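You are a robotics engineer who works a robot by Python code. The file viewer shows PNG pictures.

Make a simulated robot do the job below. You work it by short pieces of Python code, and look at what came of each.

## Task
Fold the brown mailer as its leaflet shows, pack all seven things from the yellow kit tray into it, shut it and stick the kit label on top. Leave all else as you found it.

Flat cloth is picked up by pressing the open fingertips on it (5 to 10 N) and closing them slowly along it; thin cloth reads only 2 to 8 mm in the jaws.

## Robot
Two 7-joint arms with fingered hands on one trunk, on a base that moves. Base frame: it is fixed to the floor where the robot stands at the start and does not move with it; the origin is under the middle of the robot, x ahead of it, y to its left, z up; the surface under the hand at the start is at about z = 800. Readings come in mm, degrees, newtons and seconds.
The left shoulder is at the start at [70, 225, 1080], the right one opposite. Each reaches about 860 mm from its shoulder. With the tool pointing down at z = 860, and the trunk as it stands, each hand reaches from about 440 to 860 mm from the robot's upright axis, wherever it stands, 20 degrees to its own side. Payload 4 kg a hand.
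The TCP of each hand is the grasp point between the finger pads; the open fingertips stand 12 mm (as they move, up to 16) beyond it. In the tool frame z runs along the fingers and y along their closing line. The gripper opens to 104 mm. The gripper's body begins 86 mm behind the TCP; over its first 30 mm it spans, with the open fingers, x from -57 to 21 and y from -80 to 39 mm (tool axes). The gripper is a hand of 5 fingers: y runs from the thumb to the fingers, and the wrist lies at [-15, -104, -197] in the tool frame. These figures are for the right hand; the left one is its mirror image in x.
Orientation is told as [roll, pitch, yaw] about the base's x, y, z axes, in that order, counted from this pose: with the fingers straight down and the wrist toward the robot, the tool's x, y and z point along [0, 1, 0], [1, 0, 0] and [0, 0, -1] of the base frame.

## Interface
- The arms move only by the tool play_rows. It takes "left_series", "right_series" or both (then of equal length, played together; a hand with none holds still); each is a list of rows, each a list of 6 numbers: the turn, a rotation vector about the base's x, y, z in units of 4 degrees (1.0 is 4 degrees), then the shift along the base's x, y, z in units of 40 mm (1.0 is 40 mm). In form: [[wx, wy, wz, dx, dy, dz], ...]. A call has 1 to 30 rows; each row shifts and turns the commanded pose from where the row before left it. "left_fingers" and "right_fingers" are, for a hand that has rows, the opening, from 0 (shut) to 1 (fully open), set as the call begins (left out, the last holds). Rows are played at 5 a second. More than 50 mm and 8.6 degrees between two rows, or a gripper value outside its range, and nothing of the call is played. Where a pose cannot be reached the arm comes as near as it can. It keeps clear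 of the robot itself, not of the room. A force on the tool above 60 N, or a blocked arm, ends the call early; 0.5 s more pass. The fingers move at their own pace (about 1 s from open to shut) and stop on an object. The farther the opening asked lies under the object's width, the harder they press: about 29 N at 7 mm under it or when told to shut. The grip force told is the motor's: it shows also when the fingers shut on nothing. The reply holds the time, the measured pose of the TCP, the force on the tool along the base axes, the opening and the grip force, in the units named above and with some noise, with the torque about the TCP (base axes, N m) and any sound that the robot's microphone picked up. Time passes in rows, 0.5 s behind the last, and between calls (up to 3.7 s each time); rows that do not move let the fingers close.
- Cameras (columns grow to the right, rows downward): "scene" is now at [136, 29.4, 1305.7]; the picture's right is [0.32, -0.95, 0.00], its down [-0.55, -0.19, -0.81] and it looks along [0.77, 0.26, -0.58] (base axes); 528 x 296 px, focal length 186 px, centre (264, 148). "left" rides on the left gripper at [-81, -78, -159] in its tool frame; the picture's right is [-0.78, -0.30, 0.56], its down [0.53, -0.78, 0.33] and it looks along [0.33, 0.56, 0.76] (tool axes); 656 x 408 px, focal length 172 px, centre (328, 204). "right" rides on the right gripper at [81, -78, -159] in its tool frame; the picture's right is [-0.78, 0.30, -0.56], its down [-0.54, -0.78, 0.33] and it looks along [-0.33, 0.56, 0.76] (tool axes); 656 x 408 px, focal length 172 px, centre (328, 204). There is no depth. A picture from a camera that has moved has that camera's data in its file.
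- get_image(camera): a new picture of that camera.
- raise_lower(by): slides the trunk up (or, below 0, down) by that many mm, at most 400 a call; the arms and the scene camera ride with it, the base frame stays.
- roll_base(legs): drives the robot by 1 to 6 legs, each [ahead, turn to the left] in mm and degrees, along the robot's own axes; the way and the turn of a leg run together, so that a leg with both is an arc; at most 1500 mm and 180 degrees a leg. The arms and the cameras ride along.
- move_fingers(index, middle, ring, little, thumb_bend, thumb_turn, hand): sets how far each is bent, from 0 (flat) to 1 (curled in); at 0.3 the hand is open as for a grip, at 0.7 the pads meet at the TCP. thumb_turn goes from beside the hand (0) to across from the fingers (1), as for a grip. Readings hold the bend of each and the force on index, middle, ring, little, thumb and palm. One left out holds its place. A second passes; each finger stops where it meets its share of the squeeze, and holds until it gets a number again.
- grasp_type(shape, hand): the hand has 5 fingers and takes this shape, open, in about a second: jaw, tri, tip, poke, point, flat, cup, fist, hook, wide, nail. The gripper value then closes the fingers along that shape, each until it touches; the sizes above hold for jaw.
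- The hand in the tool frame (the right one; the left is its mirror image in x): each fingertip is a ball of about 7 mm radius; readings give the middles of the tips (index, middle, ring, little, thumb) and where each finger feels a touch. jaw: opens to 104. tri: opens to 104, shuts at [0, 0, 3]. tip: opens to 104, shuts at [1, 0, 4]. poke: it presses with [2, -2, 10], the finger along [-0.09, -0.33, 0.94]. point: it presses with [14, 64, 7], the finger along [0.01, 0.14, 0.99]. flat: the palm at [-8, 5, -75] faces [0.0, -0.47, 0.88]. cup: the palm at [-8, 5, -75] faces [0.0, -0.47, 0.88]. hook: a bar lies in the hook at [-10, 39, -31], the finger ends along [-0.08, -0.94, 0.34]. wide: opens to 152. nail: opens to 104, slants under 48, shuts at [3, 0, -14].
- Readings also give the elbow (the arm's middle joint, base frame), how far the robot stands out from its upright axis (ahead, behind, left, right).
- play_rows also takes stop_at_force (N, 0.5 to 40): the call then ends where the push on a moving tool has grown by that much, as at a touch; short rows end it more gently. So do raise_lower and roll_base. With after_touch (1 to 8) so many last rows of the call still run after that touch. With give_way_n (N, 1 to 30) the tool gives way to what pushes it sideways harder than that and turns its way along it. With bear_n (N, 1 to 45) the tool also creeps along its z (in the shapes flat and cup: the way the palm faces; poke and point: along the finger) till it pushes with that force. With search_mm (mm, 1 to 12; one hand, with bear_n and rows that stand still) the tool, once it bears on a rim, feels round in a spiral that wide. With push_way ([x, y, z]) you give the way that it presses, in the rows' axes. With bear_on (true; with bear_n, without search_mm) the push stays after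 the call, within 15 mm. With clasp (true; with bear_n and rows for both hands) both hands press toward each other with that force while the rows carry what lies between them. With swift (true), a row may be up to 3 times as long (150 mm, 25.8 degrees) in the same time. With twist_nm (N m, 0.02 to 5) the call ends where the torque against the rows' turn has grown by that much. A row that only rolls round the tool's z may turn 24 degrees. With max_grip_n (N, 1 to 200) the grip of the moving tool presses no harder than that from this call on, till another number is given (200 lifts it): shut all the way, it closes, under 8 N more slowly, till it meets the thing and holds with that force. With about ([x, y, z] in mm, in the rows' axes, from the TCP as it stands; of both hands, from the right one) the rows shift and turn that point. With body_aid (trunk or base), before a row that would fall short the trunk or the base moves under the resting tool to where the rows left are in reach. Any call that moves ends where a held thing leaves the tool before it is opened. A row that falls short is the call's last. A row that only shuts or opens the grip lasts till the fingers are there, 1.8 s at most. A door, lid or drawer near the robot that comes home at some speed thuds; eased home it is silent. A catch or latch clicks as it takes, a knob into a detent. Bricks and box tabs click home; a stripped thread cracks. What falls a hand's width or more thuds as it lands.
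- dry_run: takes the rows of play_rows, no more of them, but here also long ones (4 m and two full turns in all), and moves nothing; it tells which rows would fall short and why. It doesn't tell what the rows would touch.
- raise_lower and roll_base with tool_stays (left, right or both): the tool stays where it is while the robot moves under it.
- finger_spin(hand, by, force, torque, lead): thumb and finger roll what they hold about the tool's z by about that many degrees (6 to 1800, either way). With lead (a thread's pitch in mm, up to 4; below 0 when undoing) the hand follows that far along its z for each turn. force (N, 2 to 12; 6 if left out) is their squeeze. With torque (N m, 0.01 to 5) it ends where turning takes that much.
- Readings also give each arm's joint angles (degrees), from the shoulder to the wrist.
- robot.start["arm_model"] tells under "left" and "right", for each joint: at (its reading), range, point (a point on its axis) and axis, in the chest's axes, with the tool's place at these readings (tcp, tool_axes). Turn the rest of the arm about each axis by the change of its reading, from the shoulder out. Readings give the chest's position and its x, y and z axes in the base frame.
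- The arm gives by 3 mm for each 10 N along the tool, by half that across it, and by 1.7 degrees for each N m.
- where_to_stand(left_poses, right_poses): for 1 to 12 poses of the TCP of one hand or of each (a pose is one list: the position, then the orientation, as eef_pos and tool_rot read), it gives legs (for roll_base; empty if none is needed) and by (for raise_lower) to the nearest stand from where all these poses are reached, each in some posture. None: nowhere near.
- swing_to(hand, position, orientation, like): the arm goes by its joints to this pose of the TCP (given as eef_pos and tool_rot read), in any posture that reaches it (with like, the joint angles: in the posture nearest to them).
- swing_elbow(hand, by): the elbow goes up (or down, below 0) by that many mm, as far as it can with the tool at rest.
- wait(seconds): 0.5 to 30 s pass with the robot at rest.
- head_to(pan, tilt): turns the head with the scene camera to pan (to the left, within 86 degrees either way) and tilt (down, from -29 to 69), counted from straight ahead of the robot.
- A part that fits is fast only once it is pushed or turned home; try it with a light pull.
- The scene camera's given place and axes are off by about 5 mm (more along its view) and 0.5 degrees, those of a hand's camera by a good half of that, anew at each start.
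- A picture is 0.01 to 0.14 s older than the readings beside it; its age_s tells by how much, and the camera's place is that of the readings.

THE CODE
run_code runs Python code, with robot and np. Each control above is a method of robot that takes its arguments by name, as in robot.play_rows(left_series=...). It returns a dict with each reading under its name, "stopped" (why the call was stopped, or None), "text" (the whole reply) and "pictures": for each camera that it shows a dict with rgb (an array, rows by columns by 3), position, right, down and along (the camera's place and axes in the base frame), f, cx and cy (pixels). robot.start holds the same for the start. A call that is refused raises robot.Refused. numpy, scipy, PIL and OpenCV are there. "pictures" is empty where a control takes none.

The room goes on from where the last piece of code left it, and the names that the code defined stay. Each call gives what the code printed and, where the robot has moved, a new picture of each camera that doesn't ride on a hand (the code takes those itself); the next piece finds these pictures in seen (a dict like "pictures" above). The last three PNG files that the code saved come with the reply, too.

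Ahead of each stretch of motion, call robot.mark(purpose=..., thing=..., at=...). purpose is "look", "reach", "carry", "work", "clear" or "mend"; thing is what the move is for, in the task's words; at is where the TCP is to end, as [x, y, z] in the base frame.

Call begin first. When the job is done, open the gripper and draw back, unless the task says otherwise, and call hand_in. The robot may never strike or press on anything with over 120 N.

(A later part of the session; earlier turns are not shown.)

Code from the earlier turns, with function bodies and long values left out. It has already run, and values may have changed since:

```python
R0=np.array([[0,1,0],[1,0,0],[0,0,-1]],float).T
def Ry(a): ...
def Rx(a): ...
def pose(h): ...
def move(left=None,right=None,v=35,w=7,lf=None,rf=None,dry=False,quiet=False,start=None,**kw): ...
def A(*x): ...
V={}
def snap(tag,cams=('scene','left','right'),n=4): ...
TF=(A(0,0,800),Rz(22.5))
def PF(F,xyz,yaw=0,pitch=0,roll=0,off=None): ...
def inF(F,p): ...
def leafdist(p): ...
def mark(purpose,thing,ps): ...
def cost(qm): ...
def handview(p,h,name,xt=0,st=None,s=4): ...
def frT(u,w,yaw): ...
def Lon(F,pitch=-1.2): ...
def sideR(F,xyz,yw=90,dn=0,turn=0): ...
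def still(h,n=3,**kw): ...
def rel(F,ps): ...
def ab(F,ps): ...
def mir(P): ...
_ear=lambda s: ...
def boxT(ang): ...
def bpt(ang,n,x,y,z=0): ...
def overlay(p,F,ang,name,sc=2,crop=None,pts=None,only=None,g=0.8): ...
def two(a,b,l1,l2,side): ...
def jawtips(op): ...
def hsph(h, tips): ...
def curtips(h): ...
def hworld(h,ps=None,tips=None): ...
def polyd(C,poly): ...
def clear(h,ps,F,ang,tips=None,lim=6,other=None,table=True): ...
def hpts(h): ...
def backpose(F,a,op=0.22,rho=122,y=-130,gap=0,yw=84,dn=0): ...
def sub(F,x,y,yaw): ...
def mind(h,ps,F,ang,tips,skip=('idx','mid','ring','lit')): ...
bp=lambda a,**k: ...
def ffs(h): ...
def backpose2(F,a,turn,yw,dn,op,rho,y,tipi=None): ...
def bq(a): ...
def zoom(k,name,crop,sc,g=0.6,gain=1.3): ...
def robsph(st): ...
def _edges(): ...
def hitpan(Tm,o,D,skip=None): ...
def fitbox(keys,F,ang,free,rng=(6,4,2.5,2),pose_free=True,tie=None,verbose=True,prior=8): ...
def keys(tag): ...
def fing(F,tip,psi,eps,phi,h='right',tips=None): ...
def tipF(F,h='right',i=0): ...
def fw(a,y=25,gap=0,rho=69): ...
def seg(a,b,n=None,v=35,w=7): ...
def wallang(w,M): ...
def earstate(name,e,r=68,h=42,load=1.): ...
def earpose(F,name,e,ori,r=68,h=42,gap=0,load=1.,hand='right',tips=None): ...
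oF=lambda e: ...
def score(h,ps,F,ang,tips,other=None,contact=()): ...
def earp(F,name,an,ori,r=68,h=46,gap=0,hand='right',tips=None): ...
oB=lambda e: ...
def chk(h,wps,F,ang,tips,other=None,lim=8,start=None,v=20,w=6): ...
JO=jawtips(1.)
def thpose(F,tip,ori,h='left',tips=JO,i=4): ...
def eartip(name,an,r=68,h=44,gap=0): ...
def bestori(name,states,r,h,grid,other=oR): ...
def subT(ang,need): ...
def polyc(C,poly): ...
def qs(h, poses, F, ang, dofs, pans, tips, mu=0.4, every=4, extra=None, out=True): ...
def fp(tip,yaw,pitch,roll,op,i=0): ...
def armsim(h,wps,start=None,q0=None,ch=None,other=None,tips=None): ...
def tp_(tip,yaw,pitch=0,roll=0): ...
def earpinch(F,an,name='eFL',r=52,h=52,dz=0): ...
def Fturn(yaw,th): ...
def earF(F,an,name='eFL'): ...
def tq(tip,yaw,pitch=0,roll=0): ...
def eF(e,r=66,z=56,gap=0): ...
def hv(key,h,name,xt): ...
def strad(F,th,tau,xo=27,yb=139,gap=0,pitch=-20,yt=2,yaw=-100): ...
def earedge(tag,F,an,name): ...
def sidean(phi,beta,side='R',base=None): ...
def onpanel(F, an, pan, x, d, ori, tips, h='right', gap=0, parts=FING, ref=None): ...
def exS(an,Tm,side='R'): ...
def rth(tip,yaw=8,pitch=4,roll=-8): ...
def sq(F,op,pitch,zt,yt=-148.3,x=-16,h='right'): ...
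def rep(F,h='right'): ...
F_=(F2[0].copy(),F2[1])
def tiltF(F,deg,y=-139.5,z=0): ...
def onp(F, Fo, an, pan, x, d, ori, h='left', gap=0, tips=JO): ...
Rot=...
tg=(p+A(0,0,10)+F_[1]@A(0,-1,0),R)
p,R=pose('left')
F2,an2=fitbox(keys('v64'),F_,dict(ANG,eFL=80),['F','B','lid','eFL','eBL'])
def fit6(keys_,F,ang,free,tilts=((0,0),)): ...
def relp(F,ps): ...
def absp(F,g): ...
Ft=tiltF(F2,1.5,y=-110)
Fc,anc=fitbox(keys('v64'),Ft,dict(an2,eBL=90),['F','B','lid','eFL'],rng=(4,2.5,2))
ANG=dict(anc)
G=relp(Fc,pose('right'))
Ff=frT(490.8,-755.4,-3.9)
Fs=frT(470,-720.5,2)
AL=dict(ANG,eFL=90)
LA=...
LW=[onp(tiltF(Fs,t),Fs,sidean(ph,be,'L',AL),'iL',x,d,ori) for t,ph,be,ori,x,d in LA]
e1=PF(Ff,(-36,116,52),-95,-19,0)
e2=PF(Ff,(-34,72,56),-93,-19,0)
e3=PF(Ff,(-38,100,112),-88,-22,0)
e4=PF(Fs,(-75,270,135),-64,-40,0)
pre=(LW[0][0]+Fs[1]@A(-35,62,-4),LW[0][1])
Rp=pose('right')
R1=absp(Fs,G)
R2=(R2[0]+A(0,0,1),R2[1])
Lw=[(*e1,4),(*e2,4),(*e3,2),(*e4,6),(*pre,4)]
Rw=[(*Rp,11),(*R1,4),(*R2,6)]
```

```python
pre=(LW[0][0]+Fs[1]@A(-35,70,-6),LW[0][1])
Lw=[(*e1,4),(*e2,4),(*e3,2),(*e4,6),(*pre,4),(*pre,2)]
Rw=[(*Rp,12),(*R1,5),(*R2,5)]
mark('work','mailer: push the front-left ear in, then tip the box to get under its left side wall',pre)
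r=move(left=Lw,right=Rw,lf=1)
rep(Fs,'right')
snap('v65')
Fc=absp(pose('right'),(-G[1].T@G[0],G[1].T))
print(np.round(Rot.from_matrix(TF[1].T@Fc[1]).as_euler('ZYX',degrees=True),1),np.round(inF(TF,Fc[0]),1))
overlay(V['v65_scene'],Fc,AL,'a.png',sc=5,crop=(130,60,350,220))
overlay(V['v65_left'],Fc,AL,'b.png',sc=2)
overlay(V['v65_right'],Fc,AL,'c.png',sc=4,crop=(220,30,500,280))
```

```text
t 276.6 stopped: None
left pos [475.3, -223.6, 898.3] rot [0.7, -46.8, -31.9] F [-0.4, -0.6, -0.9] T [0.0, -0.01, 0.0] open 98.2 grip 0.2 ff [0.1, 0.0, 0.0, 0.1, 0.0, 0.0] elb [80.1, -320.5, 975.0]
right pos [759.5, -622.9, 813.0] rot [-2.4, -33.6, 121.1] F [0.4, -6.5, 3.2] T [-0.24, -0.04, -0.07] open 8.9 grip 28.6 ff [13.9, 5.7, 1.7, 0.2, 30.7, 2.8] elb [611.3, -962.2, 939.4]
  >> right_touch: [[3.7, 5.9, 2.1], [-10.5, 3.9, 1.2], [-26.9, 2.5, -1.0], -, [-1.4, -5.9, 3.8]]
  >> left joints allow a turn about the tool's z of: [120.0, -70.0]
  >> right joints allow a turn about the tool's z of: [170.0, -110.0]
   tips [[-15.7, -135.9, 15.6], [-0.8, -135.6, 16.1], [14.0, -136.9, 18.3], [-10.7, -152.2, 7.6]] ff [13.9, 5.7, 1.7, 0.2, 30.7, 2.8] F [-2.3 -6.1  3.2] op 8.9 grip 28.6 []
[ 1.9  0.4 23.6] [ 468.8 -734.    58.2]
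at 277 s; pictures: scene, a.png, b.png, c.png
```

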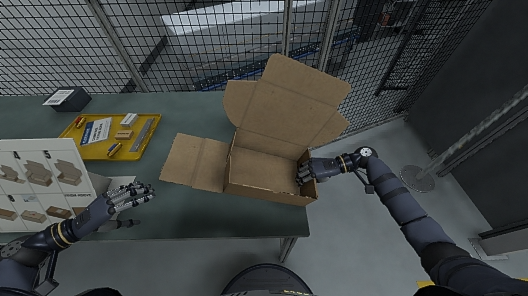

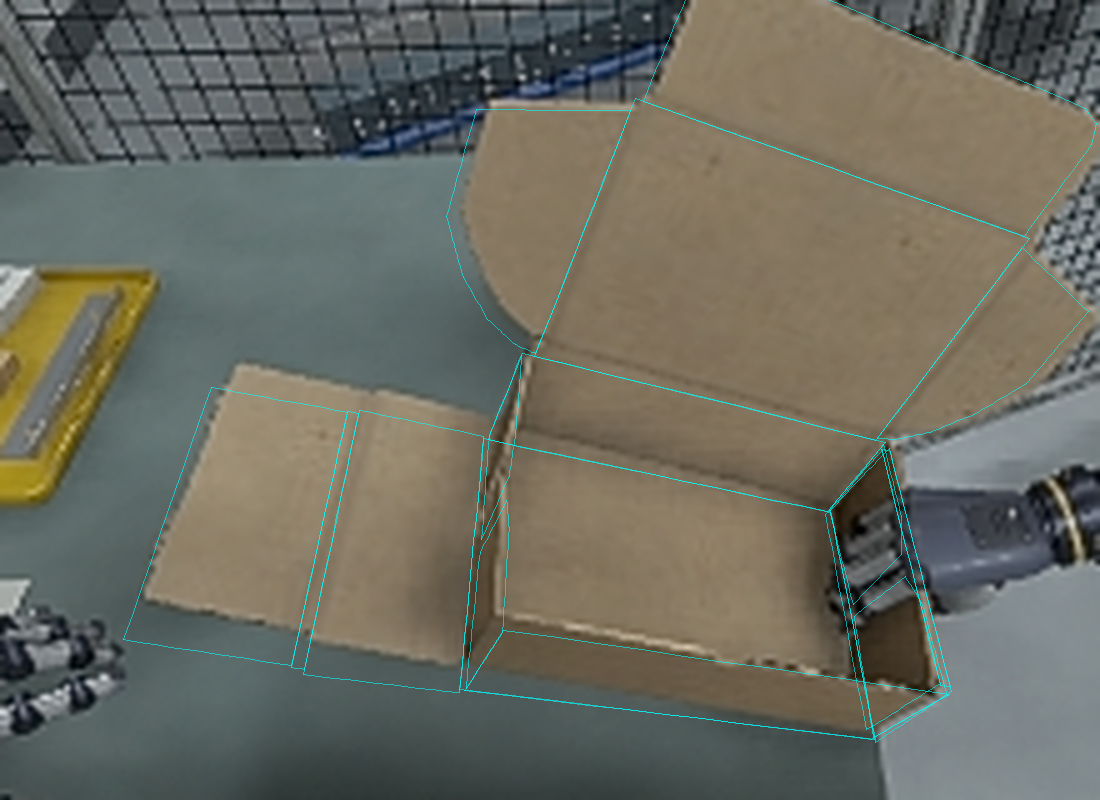

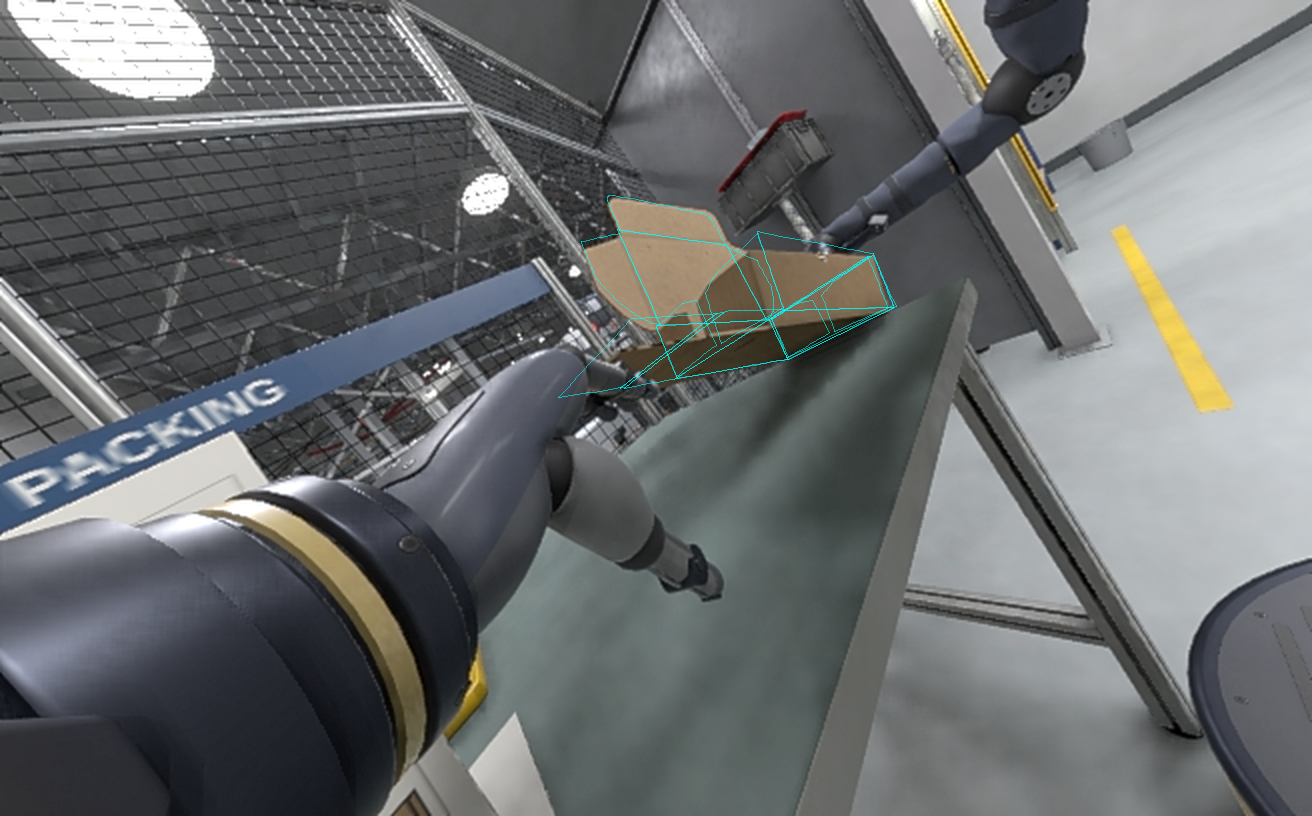

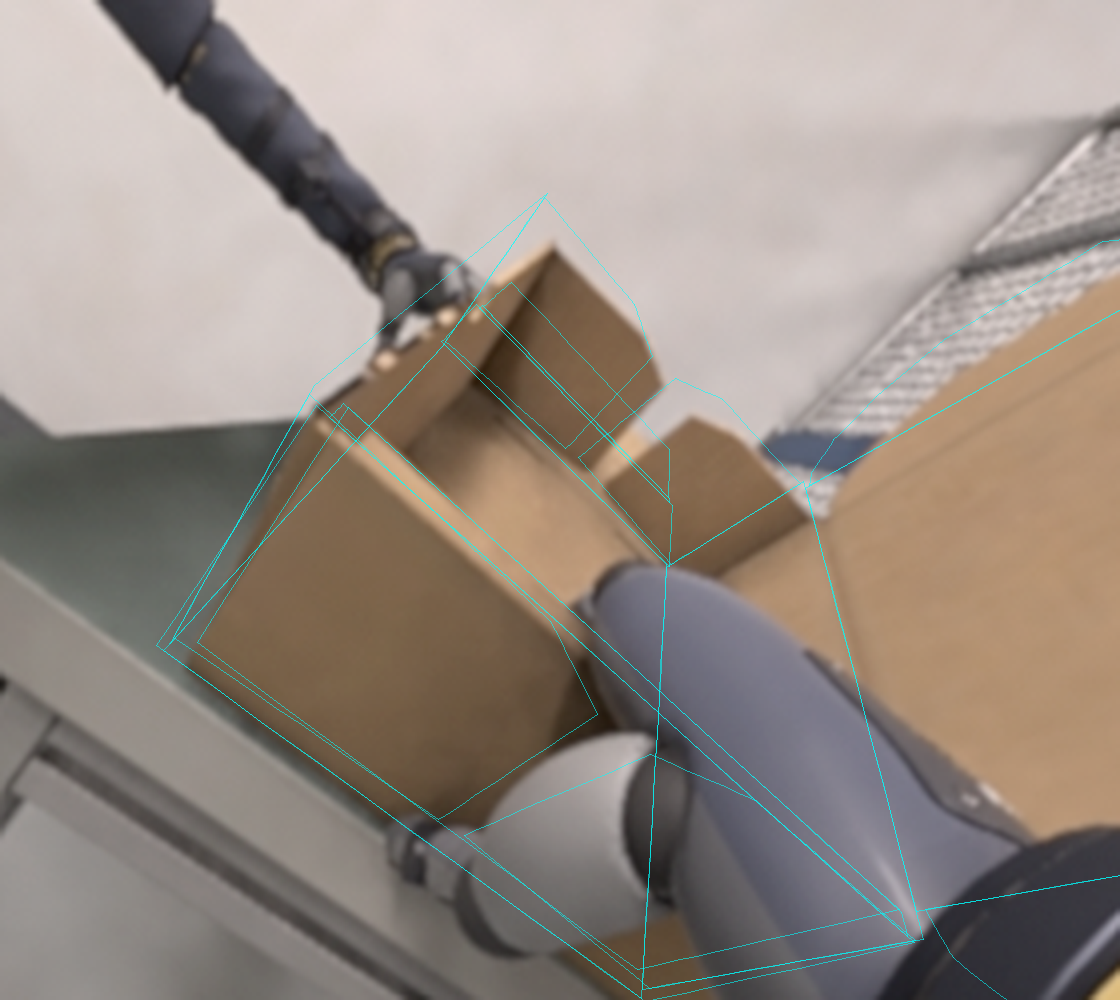

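```python
import io,contextlib
def fitq(*a,**k):
    b=io.StringIO()
    with contextlib.redirect_stdout(b): o=fitbox(*a,**k)
    s=b.getvalue().strip();n=int(s.split(' n ')[1].split()[0]);md=float(s.split('med ')[1]);return o[0],o[1],n,md,s
def eul(F): return np.round(Rot.from_matrix(TF[1].T@F[1]).as_euler('ZYX',degrees=True),1),np.round(inF(TF,F[0]),1)
for t in (18,20,22,24):
    Ft=tiltF(frT(476,-720.5,-1),t)
    o=fitq(keys('v65'),Ft,dict(AL,oL=0),['F','B','lid','eFL','eBL','oL'])
    print(t,o[4],eul(o[0]))
    if t==20: Fc,anc=o[0],o[1]
overlay(V['v65_scene'],Fc,anc,'a.png',sc=5,crop=(130,60,350,220))
overlay(V['v65_left'],Fc,anc,'b.png',sc=5,crop=(260,80,480,220))
overlay(V['v65_right'],Fc,anc,'c.png',sc=4,crop=(220,30,500,280))
```

```text
18 pose [ 487.3 -740. ] yaw -2.6 {'F': (np.float64(82.9), 42), 'B': (np.float64(86.7), 0), 'lid': (np.float64(1.8), 0), 'eFL': (np.float64(88.3), 28), 'eBL': (np.float64(84.5), 18), 'oL': (np.float64(2.2), 13)} n 262 med 0.56 (array([-2.6,  0.5, 18. ]), array([ 487.3, -740. ,   39.1]))
20 pose [ 484.3 -740.9] yaw -1.6 {'F': (np.float64(83.0), 62), 'B': (np.float64(85.0), 0), 'lid': (np.float64(2.5), 0), 'eFL': (np.float64(82.2), 38), 'eBL': (np.float64(82.5), 30), 'oL': (np.float64(8.1), 24)} n 372 med 0.73 (array([-1.6,  0.2, 20. ]), array([ 484.3, -740.9,   43.4]))
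22 pose [ 481.9 -734.5] yaw -1.7 {'F': (np.float64(85.6), 72), 'B': (np.float64(84.4), 0), 'lid': (np.float64(2.1), 0), 'eFL': (np.float64(86.4), 62), 'eBL': (np.float64(84.4), 58), 'oL': (np.float64(2.6), 34)} n 513 med 0.58 (array([-1.7,  0.3, 22. ]), array([ 481.9, -734.5,   50.7]))
24 pose [ 481.4 -733.8] yaw -1.2 {'F': (np.float64(85.8), 64), 'B': (np.float64(85.7), 0), 'lid': (np.float64(-0.8), 0), 'eFL': (np.float64(86.8), 39), 'eBL': (np.float64(84.9), 34), 'oL': (np.float64(-3.5), 32)} n 466 med 0.77 (array([-1.2,  0.1, 24. ]), array([ 481.4, -733.8,   56.2]))
at 277 s; pictures: a.png, b.png, c.png
```

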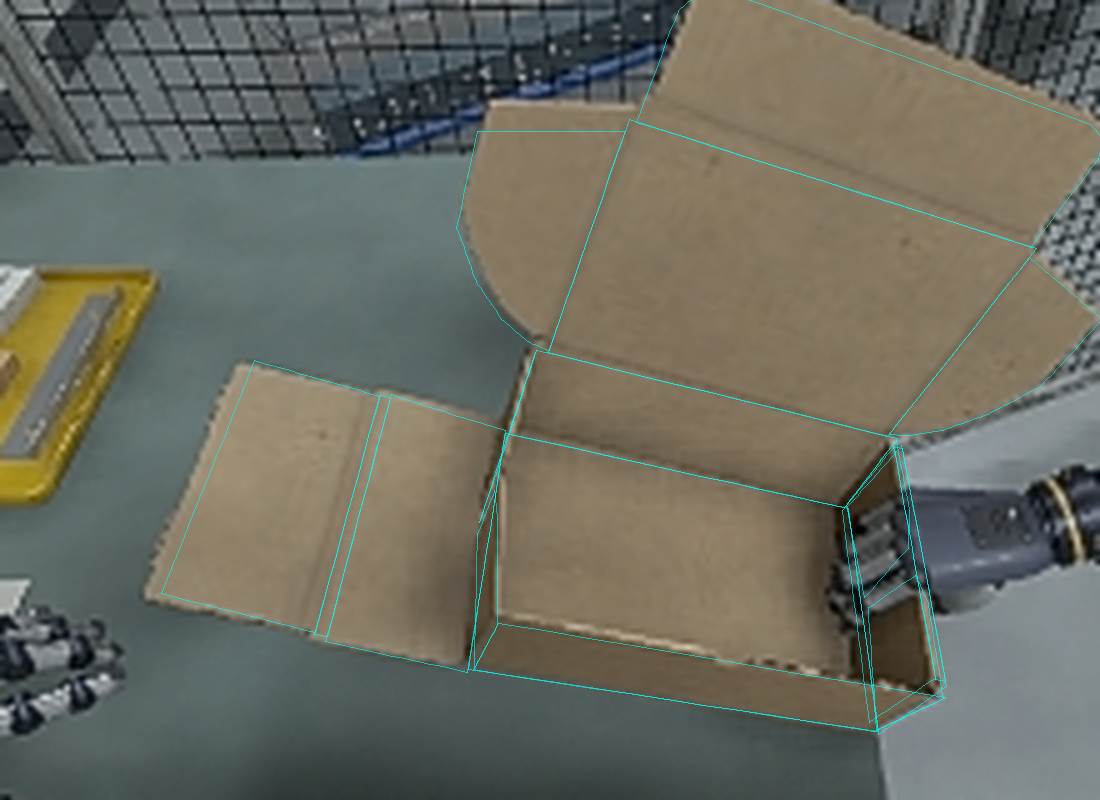

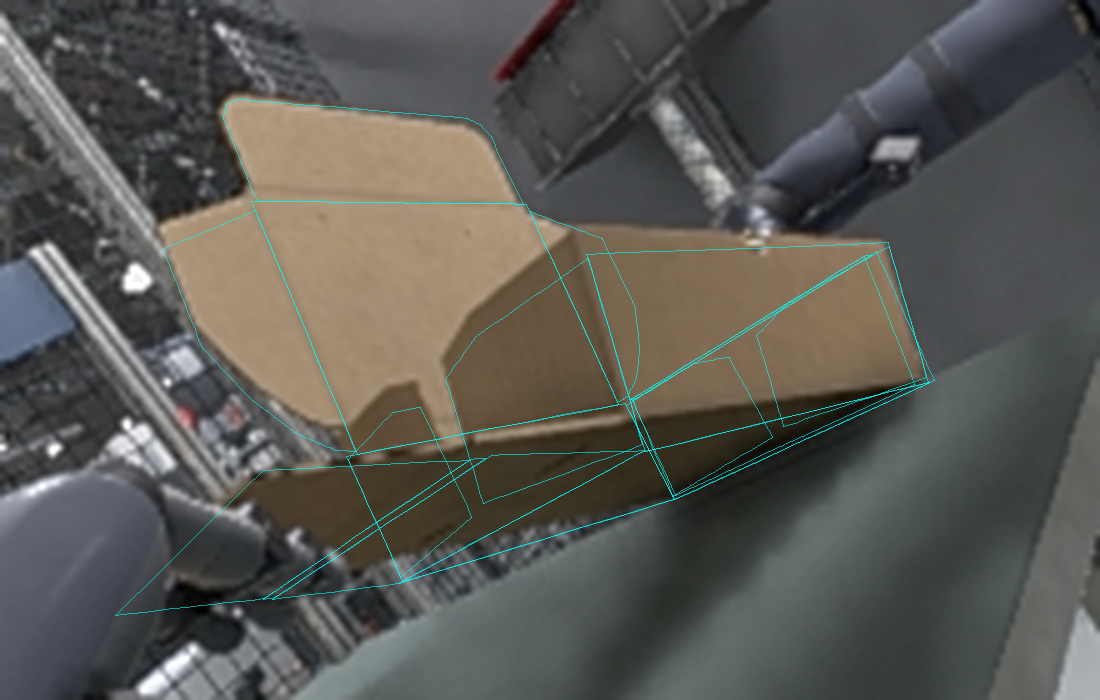

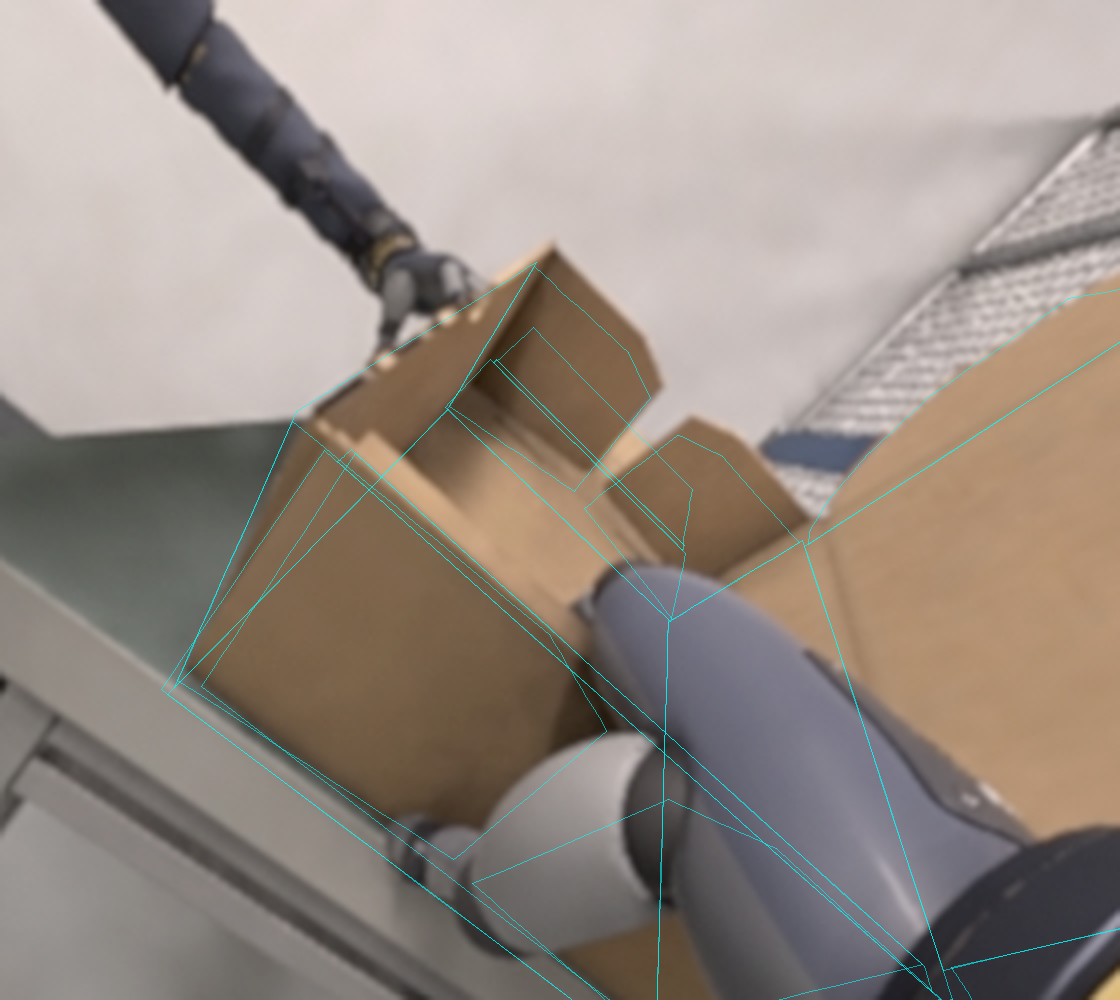

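```python
o=fitq(keys('v65'),tiltF(frT(481.9,-723.5,-1.7),22.6),dict(AL,oL=0,F=85.6,B=85,lid=0,eFL=86,eBL=85),['F','B','lid','eFL','eBL','oL'],rng=(4,2.5,2));print(o[4],eul(o[0]))
Fc=o[0];AL=dict(o[1],oL=0,eFL=90,eBL=90)
G=relp(Fc,pose('right'));print(np.round(G[0],1),np.round(Rot.from_matrix(G[1]@R0.T).as_euler('ZYX',degrees=True),1))
pv=inF(TF,Fc[0]+Fc[1]@A(0,-139.5,0));yw=eul(Fc)[0][0];print(pv)
def flatF(dy): 
    F=frT(pv[0],pv[1],yw);return (F[0]+F[1]@A(0,139.5+dy,0),F[1])
Fs=flatF(7)
LA=[(22.6,0,0,0,0,(-54,-47,0),-35,294,3),(16,20,0,0,-1,(-54,-47,0),-33,292,0),(9.5,40,0,2,-2.5,(-55,-46,0),-30,291,0),(4,58,0,5,-4,(-57,-45,0),-26,290,0),(0,75,0,7,-5,(-62,-44,0),-18,290,0)]
Lw=[];Rw=[]
for t,ph,be,dy,dz,ori,x,d,gap in LA:
    Ft=tiltF(flatF(dy),t)
    Lw.append((*onp(Ft,Fs,sidean(ph,be,'L',AL),'iL',x,d,ori,gap=gap),3))
    q=absp(Ft,G);Rw.append((q[0]+A(0,0,dz+pv[2]*(t/22.6)),q[1],3))
Lw[0]=(*Lw[0][:2],4);Rw[0]=(*pose('right'),4)
print([np.round(inF(Fs,w[0])) for w in Lw],[np.round(inF(Fs,w[0]),1) for w in Rw])
chk('left',[Lw[0]],Fc,dict(AL,oL=1),JO,lim=3)
armsim('left',Lw)
move(left=Lw,right=Rw,dry=True)
```

```text
pose [ 481.7 -734.6] yaw -1.8 {'F': (np.float64(86.1), 85), 'B': (np.float64(85.2), 0), 'lid': (np.float64(-0.5), 0), 'eFL': (np.float64(87.1), 61), 'eBL': (np.float64(85.0), 60), 'oL': (np.float64(0.3), 35)} n 566 med 0.72 (array([-1.8,  0. , 22.6]), array([ 481.7, -734.6,   53.5]))
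[ -14.3 -137.4   13.4] [ 98.8 -11.3   1.6]
[ 477.7  -863.32   -0.16]
[array([-69., 262.,  91.]), array([-67., 269., 102.]), array([-64., 268., 111.]), array([-59., 253., 109.]), array([-49., 227., 106.])] [array([ -14.3, -149.8,   13. ]), array([ -14.3, -148.2,   12.3]), array([ -14.3, -144.7,   11. ]), array([ -14.3, -140.4,    9.5]), array([ -14.3, -137.4,    8.4])]
left err 0/0 q [-24.  32.  23. 107. 119. -64. -84.] elb [   7. -322.  151.] wr [ 313. -267.  149.] leaf 37 oth 999
left err 0/0 q [-24.  33.  24. 108. 120. -65. -83.] elb [   9. -316.  155.] wr [ 315. -259.  161.] leaf 39 oth 999
left err 0/0 q [-23.  35.  23. 109. 120. -64. -81.] elb [  15. -308.  159.] wr [ 321. -260.  173.] leaf 40 oth 999
left err 0/0 q [-22.  36.  20. 109. 118. -64. -79.] elb [  25. -304.  159.] wr [ 333. -272.  175.] leaf 33 oth 999
left err 0/0 q [-16.  38.  14. 108. 117. -65. -78.] elb [  50. -299.  157.] wr [ 360. -291.  176.] leaf 20 oth 999
16 every row is in reach
left fingertips at the last pose, as now bent (base frame): [[623.0, -316.0, 945.0], [635.0, -305.0, 945.0], [644.0, -291.0, 948.0], [644.0, -268.0, 960.0], [562.0, -255.0, 864.0]]
right fingertips at the last pose, as now bent (base frame): [[748.0, -601.0, 806.0], [760.0, -596.0, 807.0], [775.0, -589.0, 808.0], [789.0, -582.0, 820.0], [760.0, -616.0, 804.0]]
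at 279 s; pictures: scene
```

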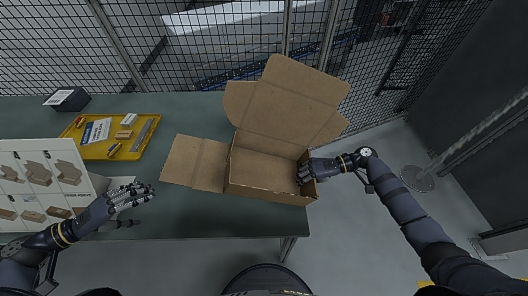

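```python
def mkL(Fs,LB): return [onp(Fs,Fs,sidean(ph,be,'L',AL),'iL',x,d,ori) for ph,be,ori,x,d in LB]
LB=[(75,0,(-54,-44,0),-22,290),(90,0,(-62,-42,0),-14,290),(91,35,(-74,-38,0),-8,290),(91,65,(-84,-32,0),-5,290),(91,95,(-90,-25,0),-5,288)]
armsim('left',Lw[:4]+mkL(Fs,LB))
print()
Fs3=frT(466,-723.5,3)
armsim('left',Lw[:4]+mkL(Fs3,LB))
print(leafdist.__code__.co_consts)
```

```text
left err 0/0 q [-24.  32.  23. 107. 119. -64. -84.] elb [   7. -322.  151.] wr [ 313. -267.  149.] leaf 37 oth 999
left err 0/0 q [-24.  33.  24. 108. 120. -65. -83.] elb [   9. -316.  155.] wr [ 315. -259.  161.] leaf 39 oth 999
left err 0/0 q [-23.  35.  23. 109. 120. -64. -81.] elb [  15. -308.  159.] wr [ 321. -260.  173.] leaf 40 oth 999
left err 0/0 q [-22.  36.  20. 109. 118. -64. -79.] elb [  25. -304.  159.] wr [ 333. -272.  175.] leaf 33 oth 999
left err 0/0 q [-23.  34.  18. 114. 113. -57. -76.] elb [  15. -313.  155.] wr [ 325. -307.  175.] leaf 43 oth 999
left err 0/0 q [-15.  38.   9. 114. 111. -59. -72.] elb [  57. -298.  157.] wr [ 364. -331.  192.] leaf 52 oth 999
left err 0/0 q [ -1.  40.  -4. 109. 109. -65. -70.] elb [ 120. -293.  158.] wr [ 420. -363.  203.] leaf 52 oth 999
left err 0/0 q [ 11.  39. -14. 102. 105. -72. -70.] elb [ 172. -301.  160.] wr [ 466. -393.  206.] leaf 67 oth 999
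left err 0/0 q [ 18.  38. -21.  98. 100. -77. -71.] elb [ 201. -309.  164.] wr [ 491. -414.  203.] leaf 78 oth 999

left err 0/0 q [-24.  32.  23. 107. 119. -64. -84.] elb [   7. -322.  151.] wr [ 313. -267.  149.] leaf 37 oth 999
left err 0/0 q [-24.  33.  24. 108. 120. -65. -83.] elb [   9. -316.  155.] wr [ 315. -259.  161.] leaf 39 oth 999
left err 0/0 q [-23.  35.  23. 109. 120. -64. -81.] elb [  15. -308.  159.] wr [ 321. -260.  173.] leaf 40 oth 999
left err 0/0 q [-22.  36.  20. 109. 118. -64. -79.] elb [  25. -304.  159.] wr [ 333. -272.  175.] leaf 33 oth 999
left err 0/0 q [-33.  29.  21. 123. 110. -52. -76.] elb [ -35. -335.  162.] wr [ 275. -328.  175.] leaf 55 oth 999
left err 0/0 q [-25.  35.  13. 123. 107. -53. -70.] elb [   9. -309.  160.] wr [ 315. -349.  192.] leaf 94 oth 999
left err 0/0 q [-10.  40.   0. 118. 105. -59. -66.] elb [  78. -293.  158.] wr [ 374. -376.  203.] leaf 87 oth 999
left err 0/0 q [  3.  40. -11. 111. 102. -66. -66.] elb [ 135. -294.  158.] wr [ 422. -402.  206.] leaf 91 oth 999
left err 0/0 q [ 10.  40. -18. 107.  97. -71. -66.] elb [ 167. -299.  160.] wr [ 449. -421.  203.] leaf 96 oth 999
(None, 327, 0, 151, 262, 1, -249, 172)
at 279 s; pictures: none, as the robot has not moved
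```

```python
LP=mkL(Fs,LB)
Lw[4]=(*LP[0],3)
mark('work','left outer side wall of the mailer: fold it up',Lw[-1][:2])
r=move(left=Lw,right=Rw)
rep(Fs,'right');rep(Fs,'left')
snap('v66')
o=fitq(keys('v66'),Fs,sidean(72,4,'L',AL),['F','B','lid','oL','sL']);print(o[4])
Fc,anc=o[0],o[1]
overlay(V['v66_scene'],Fc,anc,'a.png',sc=5,crop=(130,60,350,220))
overlay(V['v66_left'],Fc,anc,'b.png',sc=3,crop=(160,40,560,320))
overlay(V['v66_right'],Fc,anc,'c.png',sc=4,crop=(220,30,500,280))
```

```text
t 283.0 stopped: None
left pos [586.8, -288.2, 906.9] rot [0.2, -44.4, -33.4] F [0.1, 0.9, -1.1] T [-0.11, 0.01, 0.07] open 98.1 grip 0.1 ff [0.3, 1.7, 0.0, 0.0, 0.1, 0.0] elb [137.1, -288.8, 949.3]
right pos [758.7, -614.3, 813.1] rot [1.0, -12.2, 119.4] F [3.5, -15.2, 14.8] T [0.13, 0.2, -0.01] open 9.2 grip 28.7 ff [32.2, 3.5, 0.4, 0.0, 28.5, 0.0] elb [636.6, -959.0, 958.0]
  >> left_touch: [-, [8.3, 71.5, -13.0], -, -, -]
  >> right_touch: [[4.0, 4.3, 5.0], [-10.7, 2.1, 1.8], [-27.8, 0.4, 1.1], -, [-2.4, -10.4, 5.1]]
  >> left joints allow a turn about the tool's z of: [160.0, -40.0]
  >> right joints allow a turn about the tool's z of: [160.0, -140.0]
   tips [[-18.3, -136.7, 15.2], [-1.6, -134.3, 14.6], [13.6, -132.2, 14.6], [-9.4, -152.5, 7.8]] ff [32.2, 3.5, 0.4, 0.0, 28.5, 0.0] F [ -2.1 -15.5  14.8] op 9.2 grip 28.7 []
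   tips [[-36.6, 185.2, 144.8], [-22.3, 195.2, 144.4], [-10.4, 206.0, 147.9], [-81.7, 258.9, 64.3]] ff [0.3, 1.7, 0.0, 0.0, 0.1, 0.0] F [ 0.4  0.8 -1.1] op 98.1 grip 0.1 []
pose [ 487.5 -732.1] yaw -2.2 {'F': (np.float64(78.9), 16), 'B': (np.float64(98.5), 0), 'lid': (np.float64(-15.0), 0), 'oL': (np.float64(74.7), 5), 'sL': (np.float64(-17.1), 0)} n 121 med 0.67
at 283 s; pictures: scene, a.png, b.png, c.png
```

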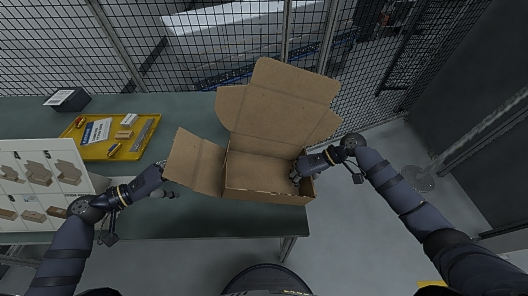

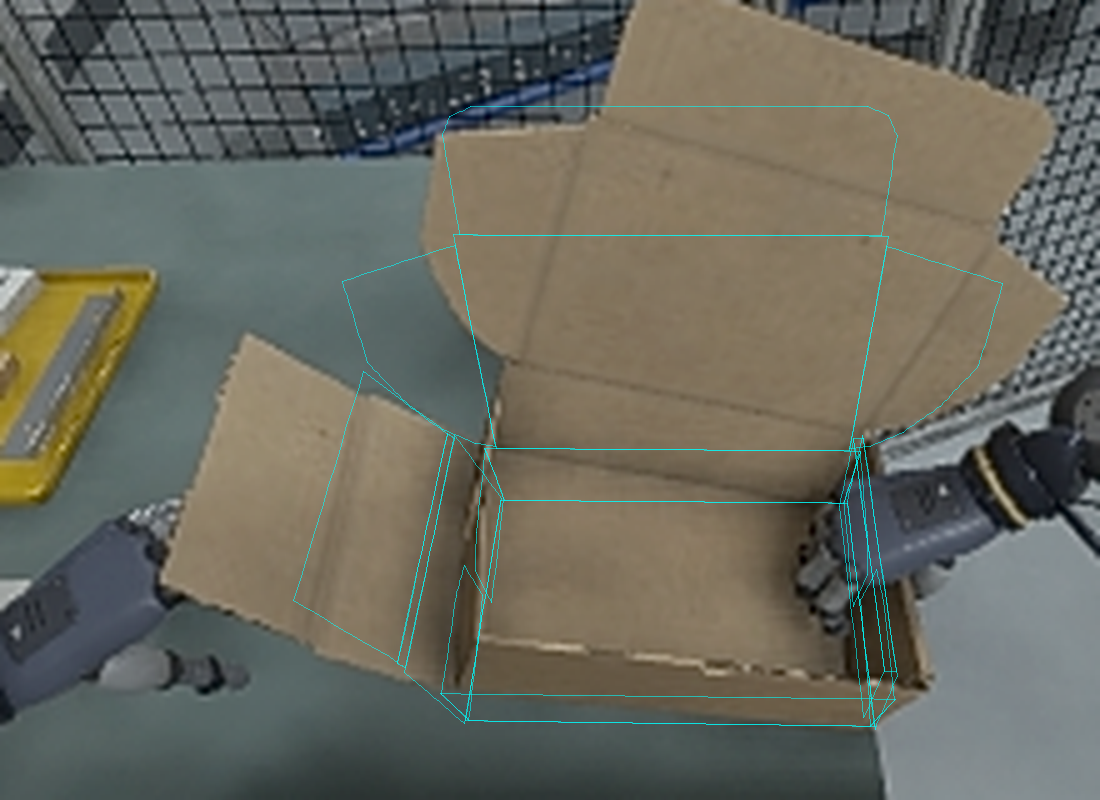

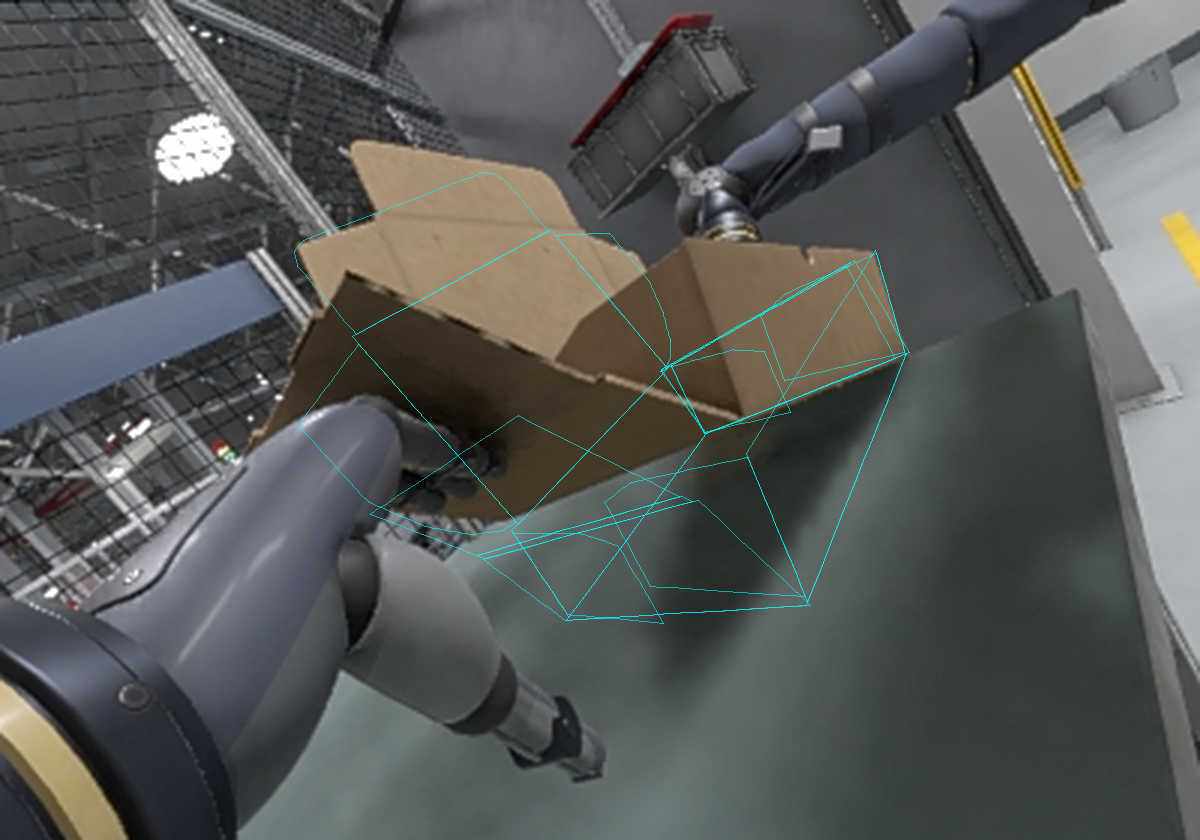

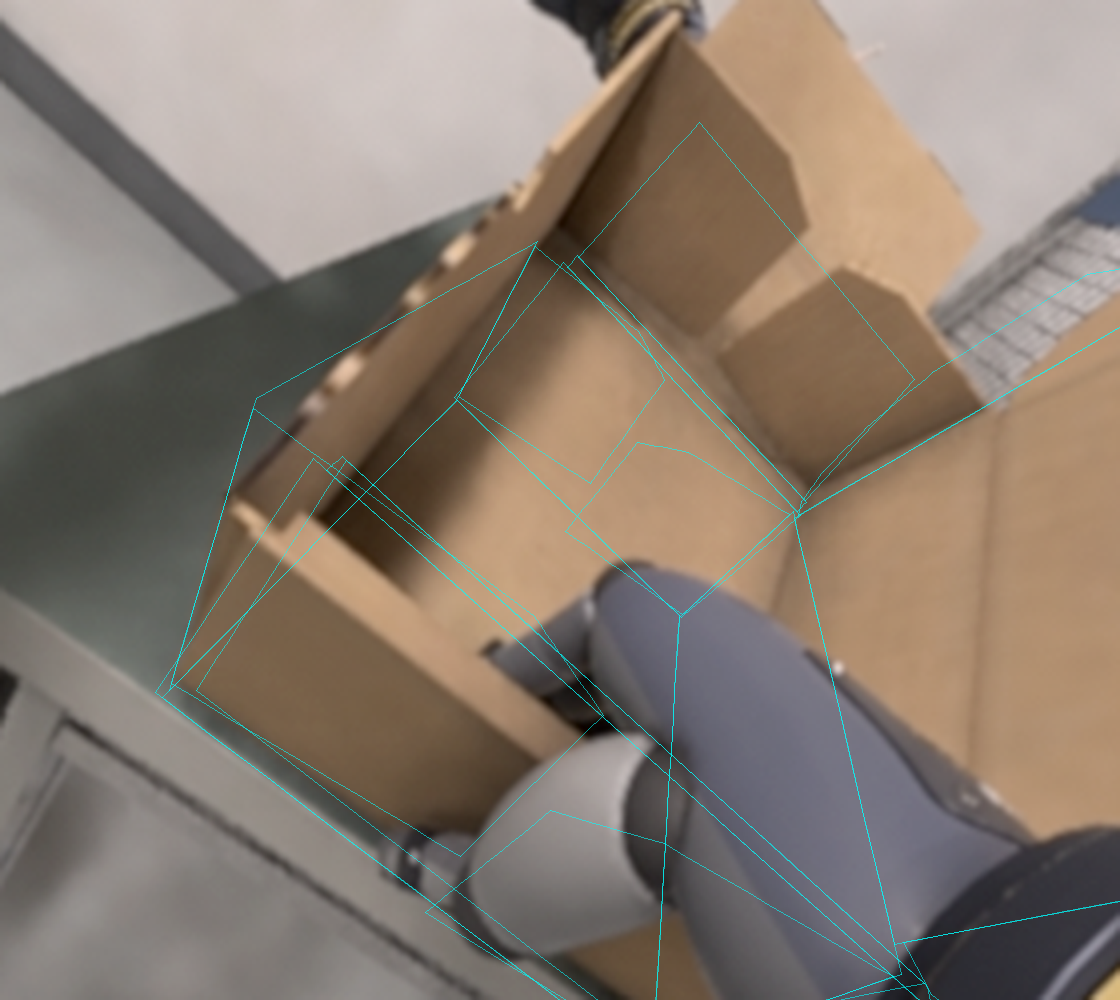

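```python
for t in (16,18,20,22):
    o=fitq(keys('v66'),tiltF(flatF(0),t),dict(AL,oL=25,eFL=87,eBL=85),['F','B','lid','oL','sL']);print(t,o[4],eul(o[0]))
p,R=pose('right')
Rn=Fs[1]@Rx(-21)@Fs[1].T@R
tg=(p+Fs[1]@A(0,3,1),Rn)
print(np.round(Rot.from_matrix(Fs[1].T@Rn@R0.T).as_euler('ZYX',degrees=True),1))
armsim('right',[tg])
```

```text
16 pose [ 483.7 -736.4] yaw 0.1 {'F': (np.float64(82.0), 61), 'B': (np.float64(86.6), 0), 'lid': (np.float64(-0.8), 0), 'oL': (np.float64(19.6), 25), 'sL': (np.float64(21.0), 0)} n 300 med 0.85 (array([ 0.1, -0.5, 16. ]), array([ 483.7, -736.4,   36.4]))
18 pose [ 480.2 -730.8] yaw 0.3 {'F': (np.float64(84.2), 69), 'B': (np.float64(86.5), 0), 'lid': (np.float64(-2.1), 0), 'oL': (np.float64(23.5), 22), 'sL': (np.float64(3.4), 0)} n 388 med 0.72 (array([ 0.3, -0.7, 18. ]), array([ 480.2, -730.8,   43.1]))
20 pose [ 477.4 -727.9] yaw 0.6 {'F': (np.float64(85.9), 78), 'B': (np.float64(86.3), 0), 'lid': (np.float64(-3.4), 0), 'oL': (np.float64(20.2), 36), 'sL': (np.float64(9.5), 0)} n 502 med 0.68 (array([ 0.6, -0.9, 20. ]), array([ 477.4, -727.9,   49.3]))
22 pose [ 475.9 -725. ] yaw 0.6 {'F': (np.float64(88.3), 60), 'B': (np.float64(86.0), 0), 'lid': (np.float64(-4.5), 0), 'oL': (np.float64(10.3), 25), 'sL': (np.float64(30.3), 0)} n 325 med 0.84 (array([ 0.6, -1. , 22. ]), array([ 475.9, -725. ,   55.8]))
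[98.6  8.6  4.1]
right err 0/0 q [ 33.  30. -43.  98.  70. -88. -52.] elb [  263. -1115.   173.] wr [ 504. -925.  223.] leaf 523 oth 999
at 283 s; pictures: none, as the robot has not moved
```

```python
am=robot.start['arm_model']['right']
try: print([j['range'] for j in am['joints']])
except Exception as e: print(am)
o=move(right=[(*tg,5)],dry=True)
```

```text
{'at': [75.65, 33.54, -51.84, 121.23, 54.91, -112.18, 66.13], 'range': [[-66.0, 170.0], [-23.0, 147.0], [-147.0, 147.0], [2.0, 144.0], [-164.0, 164.0], [-115.0, 115.0], [-172.0, 172.0]], 'point': [[69.9, -155.2, 0.0], [69.9, -225.2, 0.0], [149.8, -279.9, -20.4], [347.8, -394.4, -58.3], [374.7, -313.0, -4.5], [389.9, -134.5, 106.6], [423.0, -134.5, 62.7]], 'axis': [[0.0, -1.0, -0.0002], [-0.2477, 0.0002, -0.9688], [0.8075, -0.5524, -0.2066], [-0.1359, -0.5151, 0.8463], [0.072, 0.8468, 0.527], [0.7304, -0.4046, 0.5503], [0.6018, 0.0001, -0.7986]], 'slides': [False, False, False, False, False, False, False], 'tcp': [494.4, -119.5, -90.6], 'tool_axes': [[-0.0001, 1.0, 0.0], [1.0, 0.0001, 0.0], [0.0, 0.0, -1.0]]}
5 every row is in reach
right fingertips at the last pose, as now bent (base frame): [[747.0, -603.0, 808.0], [761.0, -596.0, 806.0], [776.0, -589.0, 806.0], [787.0, -576.0, 815.0], [760.0, -617.0, 807.0]]
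at 283 s; pictures: scene
```

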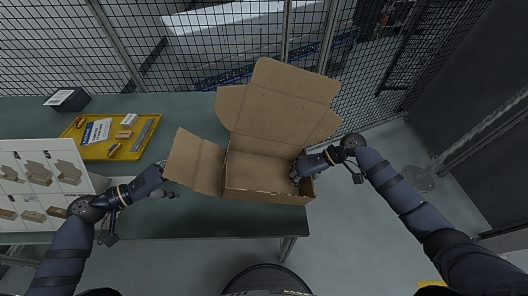

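```python
mark('work','mailer: lever it down flat so the left outer wall folds up over the left fingers',tg)
r=move(right=[(*tg,6)])
rep(Fs,'right');rep(Fs,'left')
snap('v67')
best=None
for t in (0,3,6,10,14,18):
    o=fitq(keys('v67'),tiltF(frT(478,-719,0),t),dict(AL,oL=72-2.6*t,eFL=88,eBL=88),['F','B','lid','oL','sL']);print(t,o[4],eul(o[0]))
    if best is None or o[2]>best[2]: best=o
Fc,anc=best[0],best[1]
overlay(V['v67_scene'],Fc,anc,'a.png',sc=5,crop=(130,60,350,220))
overlay(V['v67_left'],Fc,anc,'b.png',sc=3,crop=(160,40,560,320))
overlay(V['v67_right'],Fc,anc,'c.png',sc=4,crop=(220,30,500,280))
```

```text
t 284.6 stopped: None
right pos [755.2, -604.7, 811.4] rot [4.1, 8.2, 119.5] F [1.8, -1.2, 10.2] T [0.31, 0.17, 0.03] open 9.7 grip 29.0 ff [33.4, 6.0, 1.3, 0.0, 25.5, 0.1] elb [674.0, -926.6, 969.5]
  >> left_touch: [[-9.4, 67.3, 6.0], -, -, -, -]
  >> right_touch: [[3.6, 4.9, 5.2], [-12.4, 2.9, 2.9], [-25.8, 0.5, -0.7], -, [0.0, -5.9, 1.3]]
  >> right joints allow a turn about the tool's z of: [150.0, -150.0]
   tips [[-17.8, -125.1, 10.3], [-3.1, -122.9, 9.6], [14.1, -121.0, 11.4], [-9.1, -142.2, 10.6]] ff [33.4, 6.0, 1.3, 0.0, 25.5, 0.1] F [ 1.3 -1.8 10.2] op 9.7 grip 29.0 []
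   tips [[-37.2, 185.2, 147.1], [-23.0, 194.9, 146.6], [-10.2, 205.9, 148.0], [-82.2, 257.8, 64.0]] ff [0.9, 0.0, 0.0, 0.0, 0.0, 0.0] F [ 0.9  0.9 -1.1] op 98.1 grip 0.0 []
0 pose [ 477.4 -713.3] yaw 1.1 {'F': (np.float64(84.0), 73), 'B': (np.float64(86.2), 0), 'lid': (np.float64(-2.0), 0), 'oL': (np.float64(72.9), 37), 'sL': (np.float64(6.7), 0)} n 501 med 0.58 (array([1.1, 0. , 0. ]), array([ 477.4, -713.3,    0. ]))
3 pose [ 477.  -709.8] yaw 1.3 {'F': (np.float64(85.2), 80), 'B': (np.float64(88.7), 0), 'lid': (np.float64(-6.5), 0), 'oL': (np.float64(68.4), 37), 'sL': (np.float64(15.5), 0)} n 366 med 0.68 (array([ 1.3, -0.1,  3. ]), array([ 477. , -709.8,    7.8]))
6 pose [ 476.6 -709.8] yaw 1.0 {'F': (np.float64(86.9), 62), 'B': (np.float64(95.6), 0), 'lid': (np.float64(-17.9), 0), 'oL': (np.float64(61.5), 28), 'sL': (np.float64(21.2), 0)} n 250 med 0.75 (array([ 1. , -0.1,  6. ]), array([ 476.6, -709.8,   15.6]))
10 pose [ 478.7 -709.3] yaw 0.1 {'F': (np.float64(86.7), 48), 'B': (np.float64(102.9), 0), 'lid': (np.float64(-27.2), 0), 'oL': (np.float64(51.4), 18), 'sL': (np.float64(6.7), 0)} n 185 med 0.75 (array([ 0.1, -0. , 10. ]), array([ 478.7, -709.3,   26.3]))
14 pose [ 479.2 -708. ] yaw -0.3 {'F': (np.float64(87.4), 25), 'B': (np.float64(107.8), 0), 'lid': (np.float64(-34.5), 0), 'oL': (np.float64(37.0), 12), 'sL': (np.float64(4.4), 0)} n 140 med 0.73 (array([-0.3,  0.1, 14. ]), array([ 479.2, -708. ,   37.5]))
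18 pose [ 482.4 -724. ] yaw 0.8 {'F': (np.float64(84.4), 10), 'B': (np.float64(85.2), 0), 'lid': (np.float64(-7.0), 0), 'oL': (np.float64(26.6), 10), 'sL': (np.float64(-2.3), 0)} n 96 med 0.65 (array([ 0.8, -0.3, 18. ]), array([ 482.4, -724. ,   43.7]))
at 285 s; pictures: scene, a.png, b.png, c.png
```

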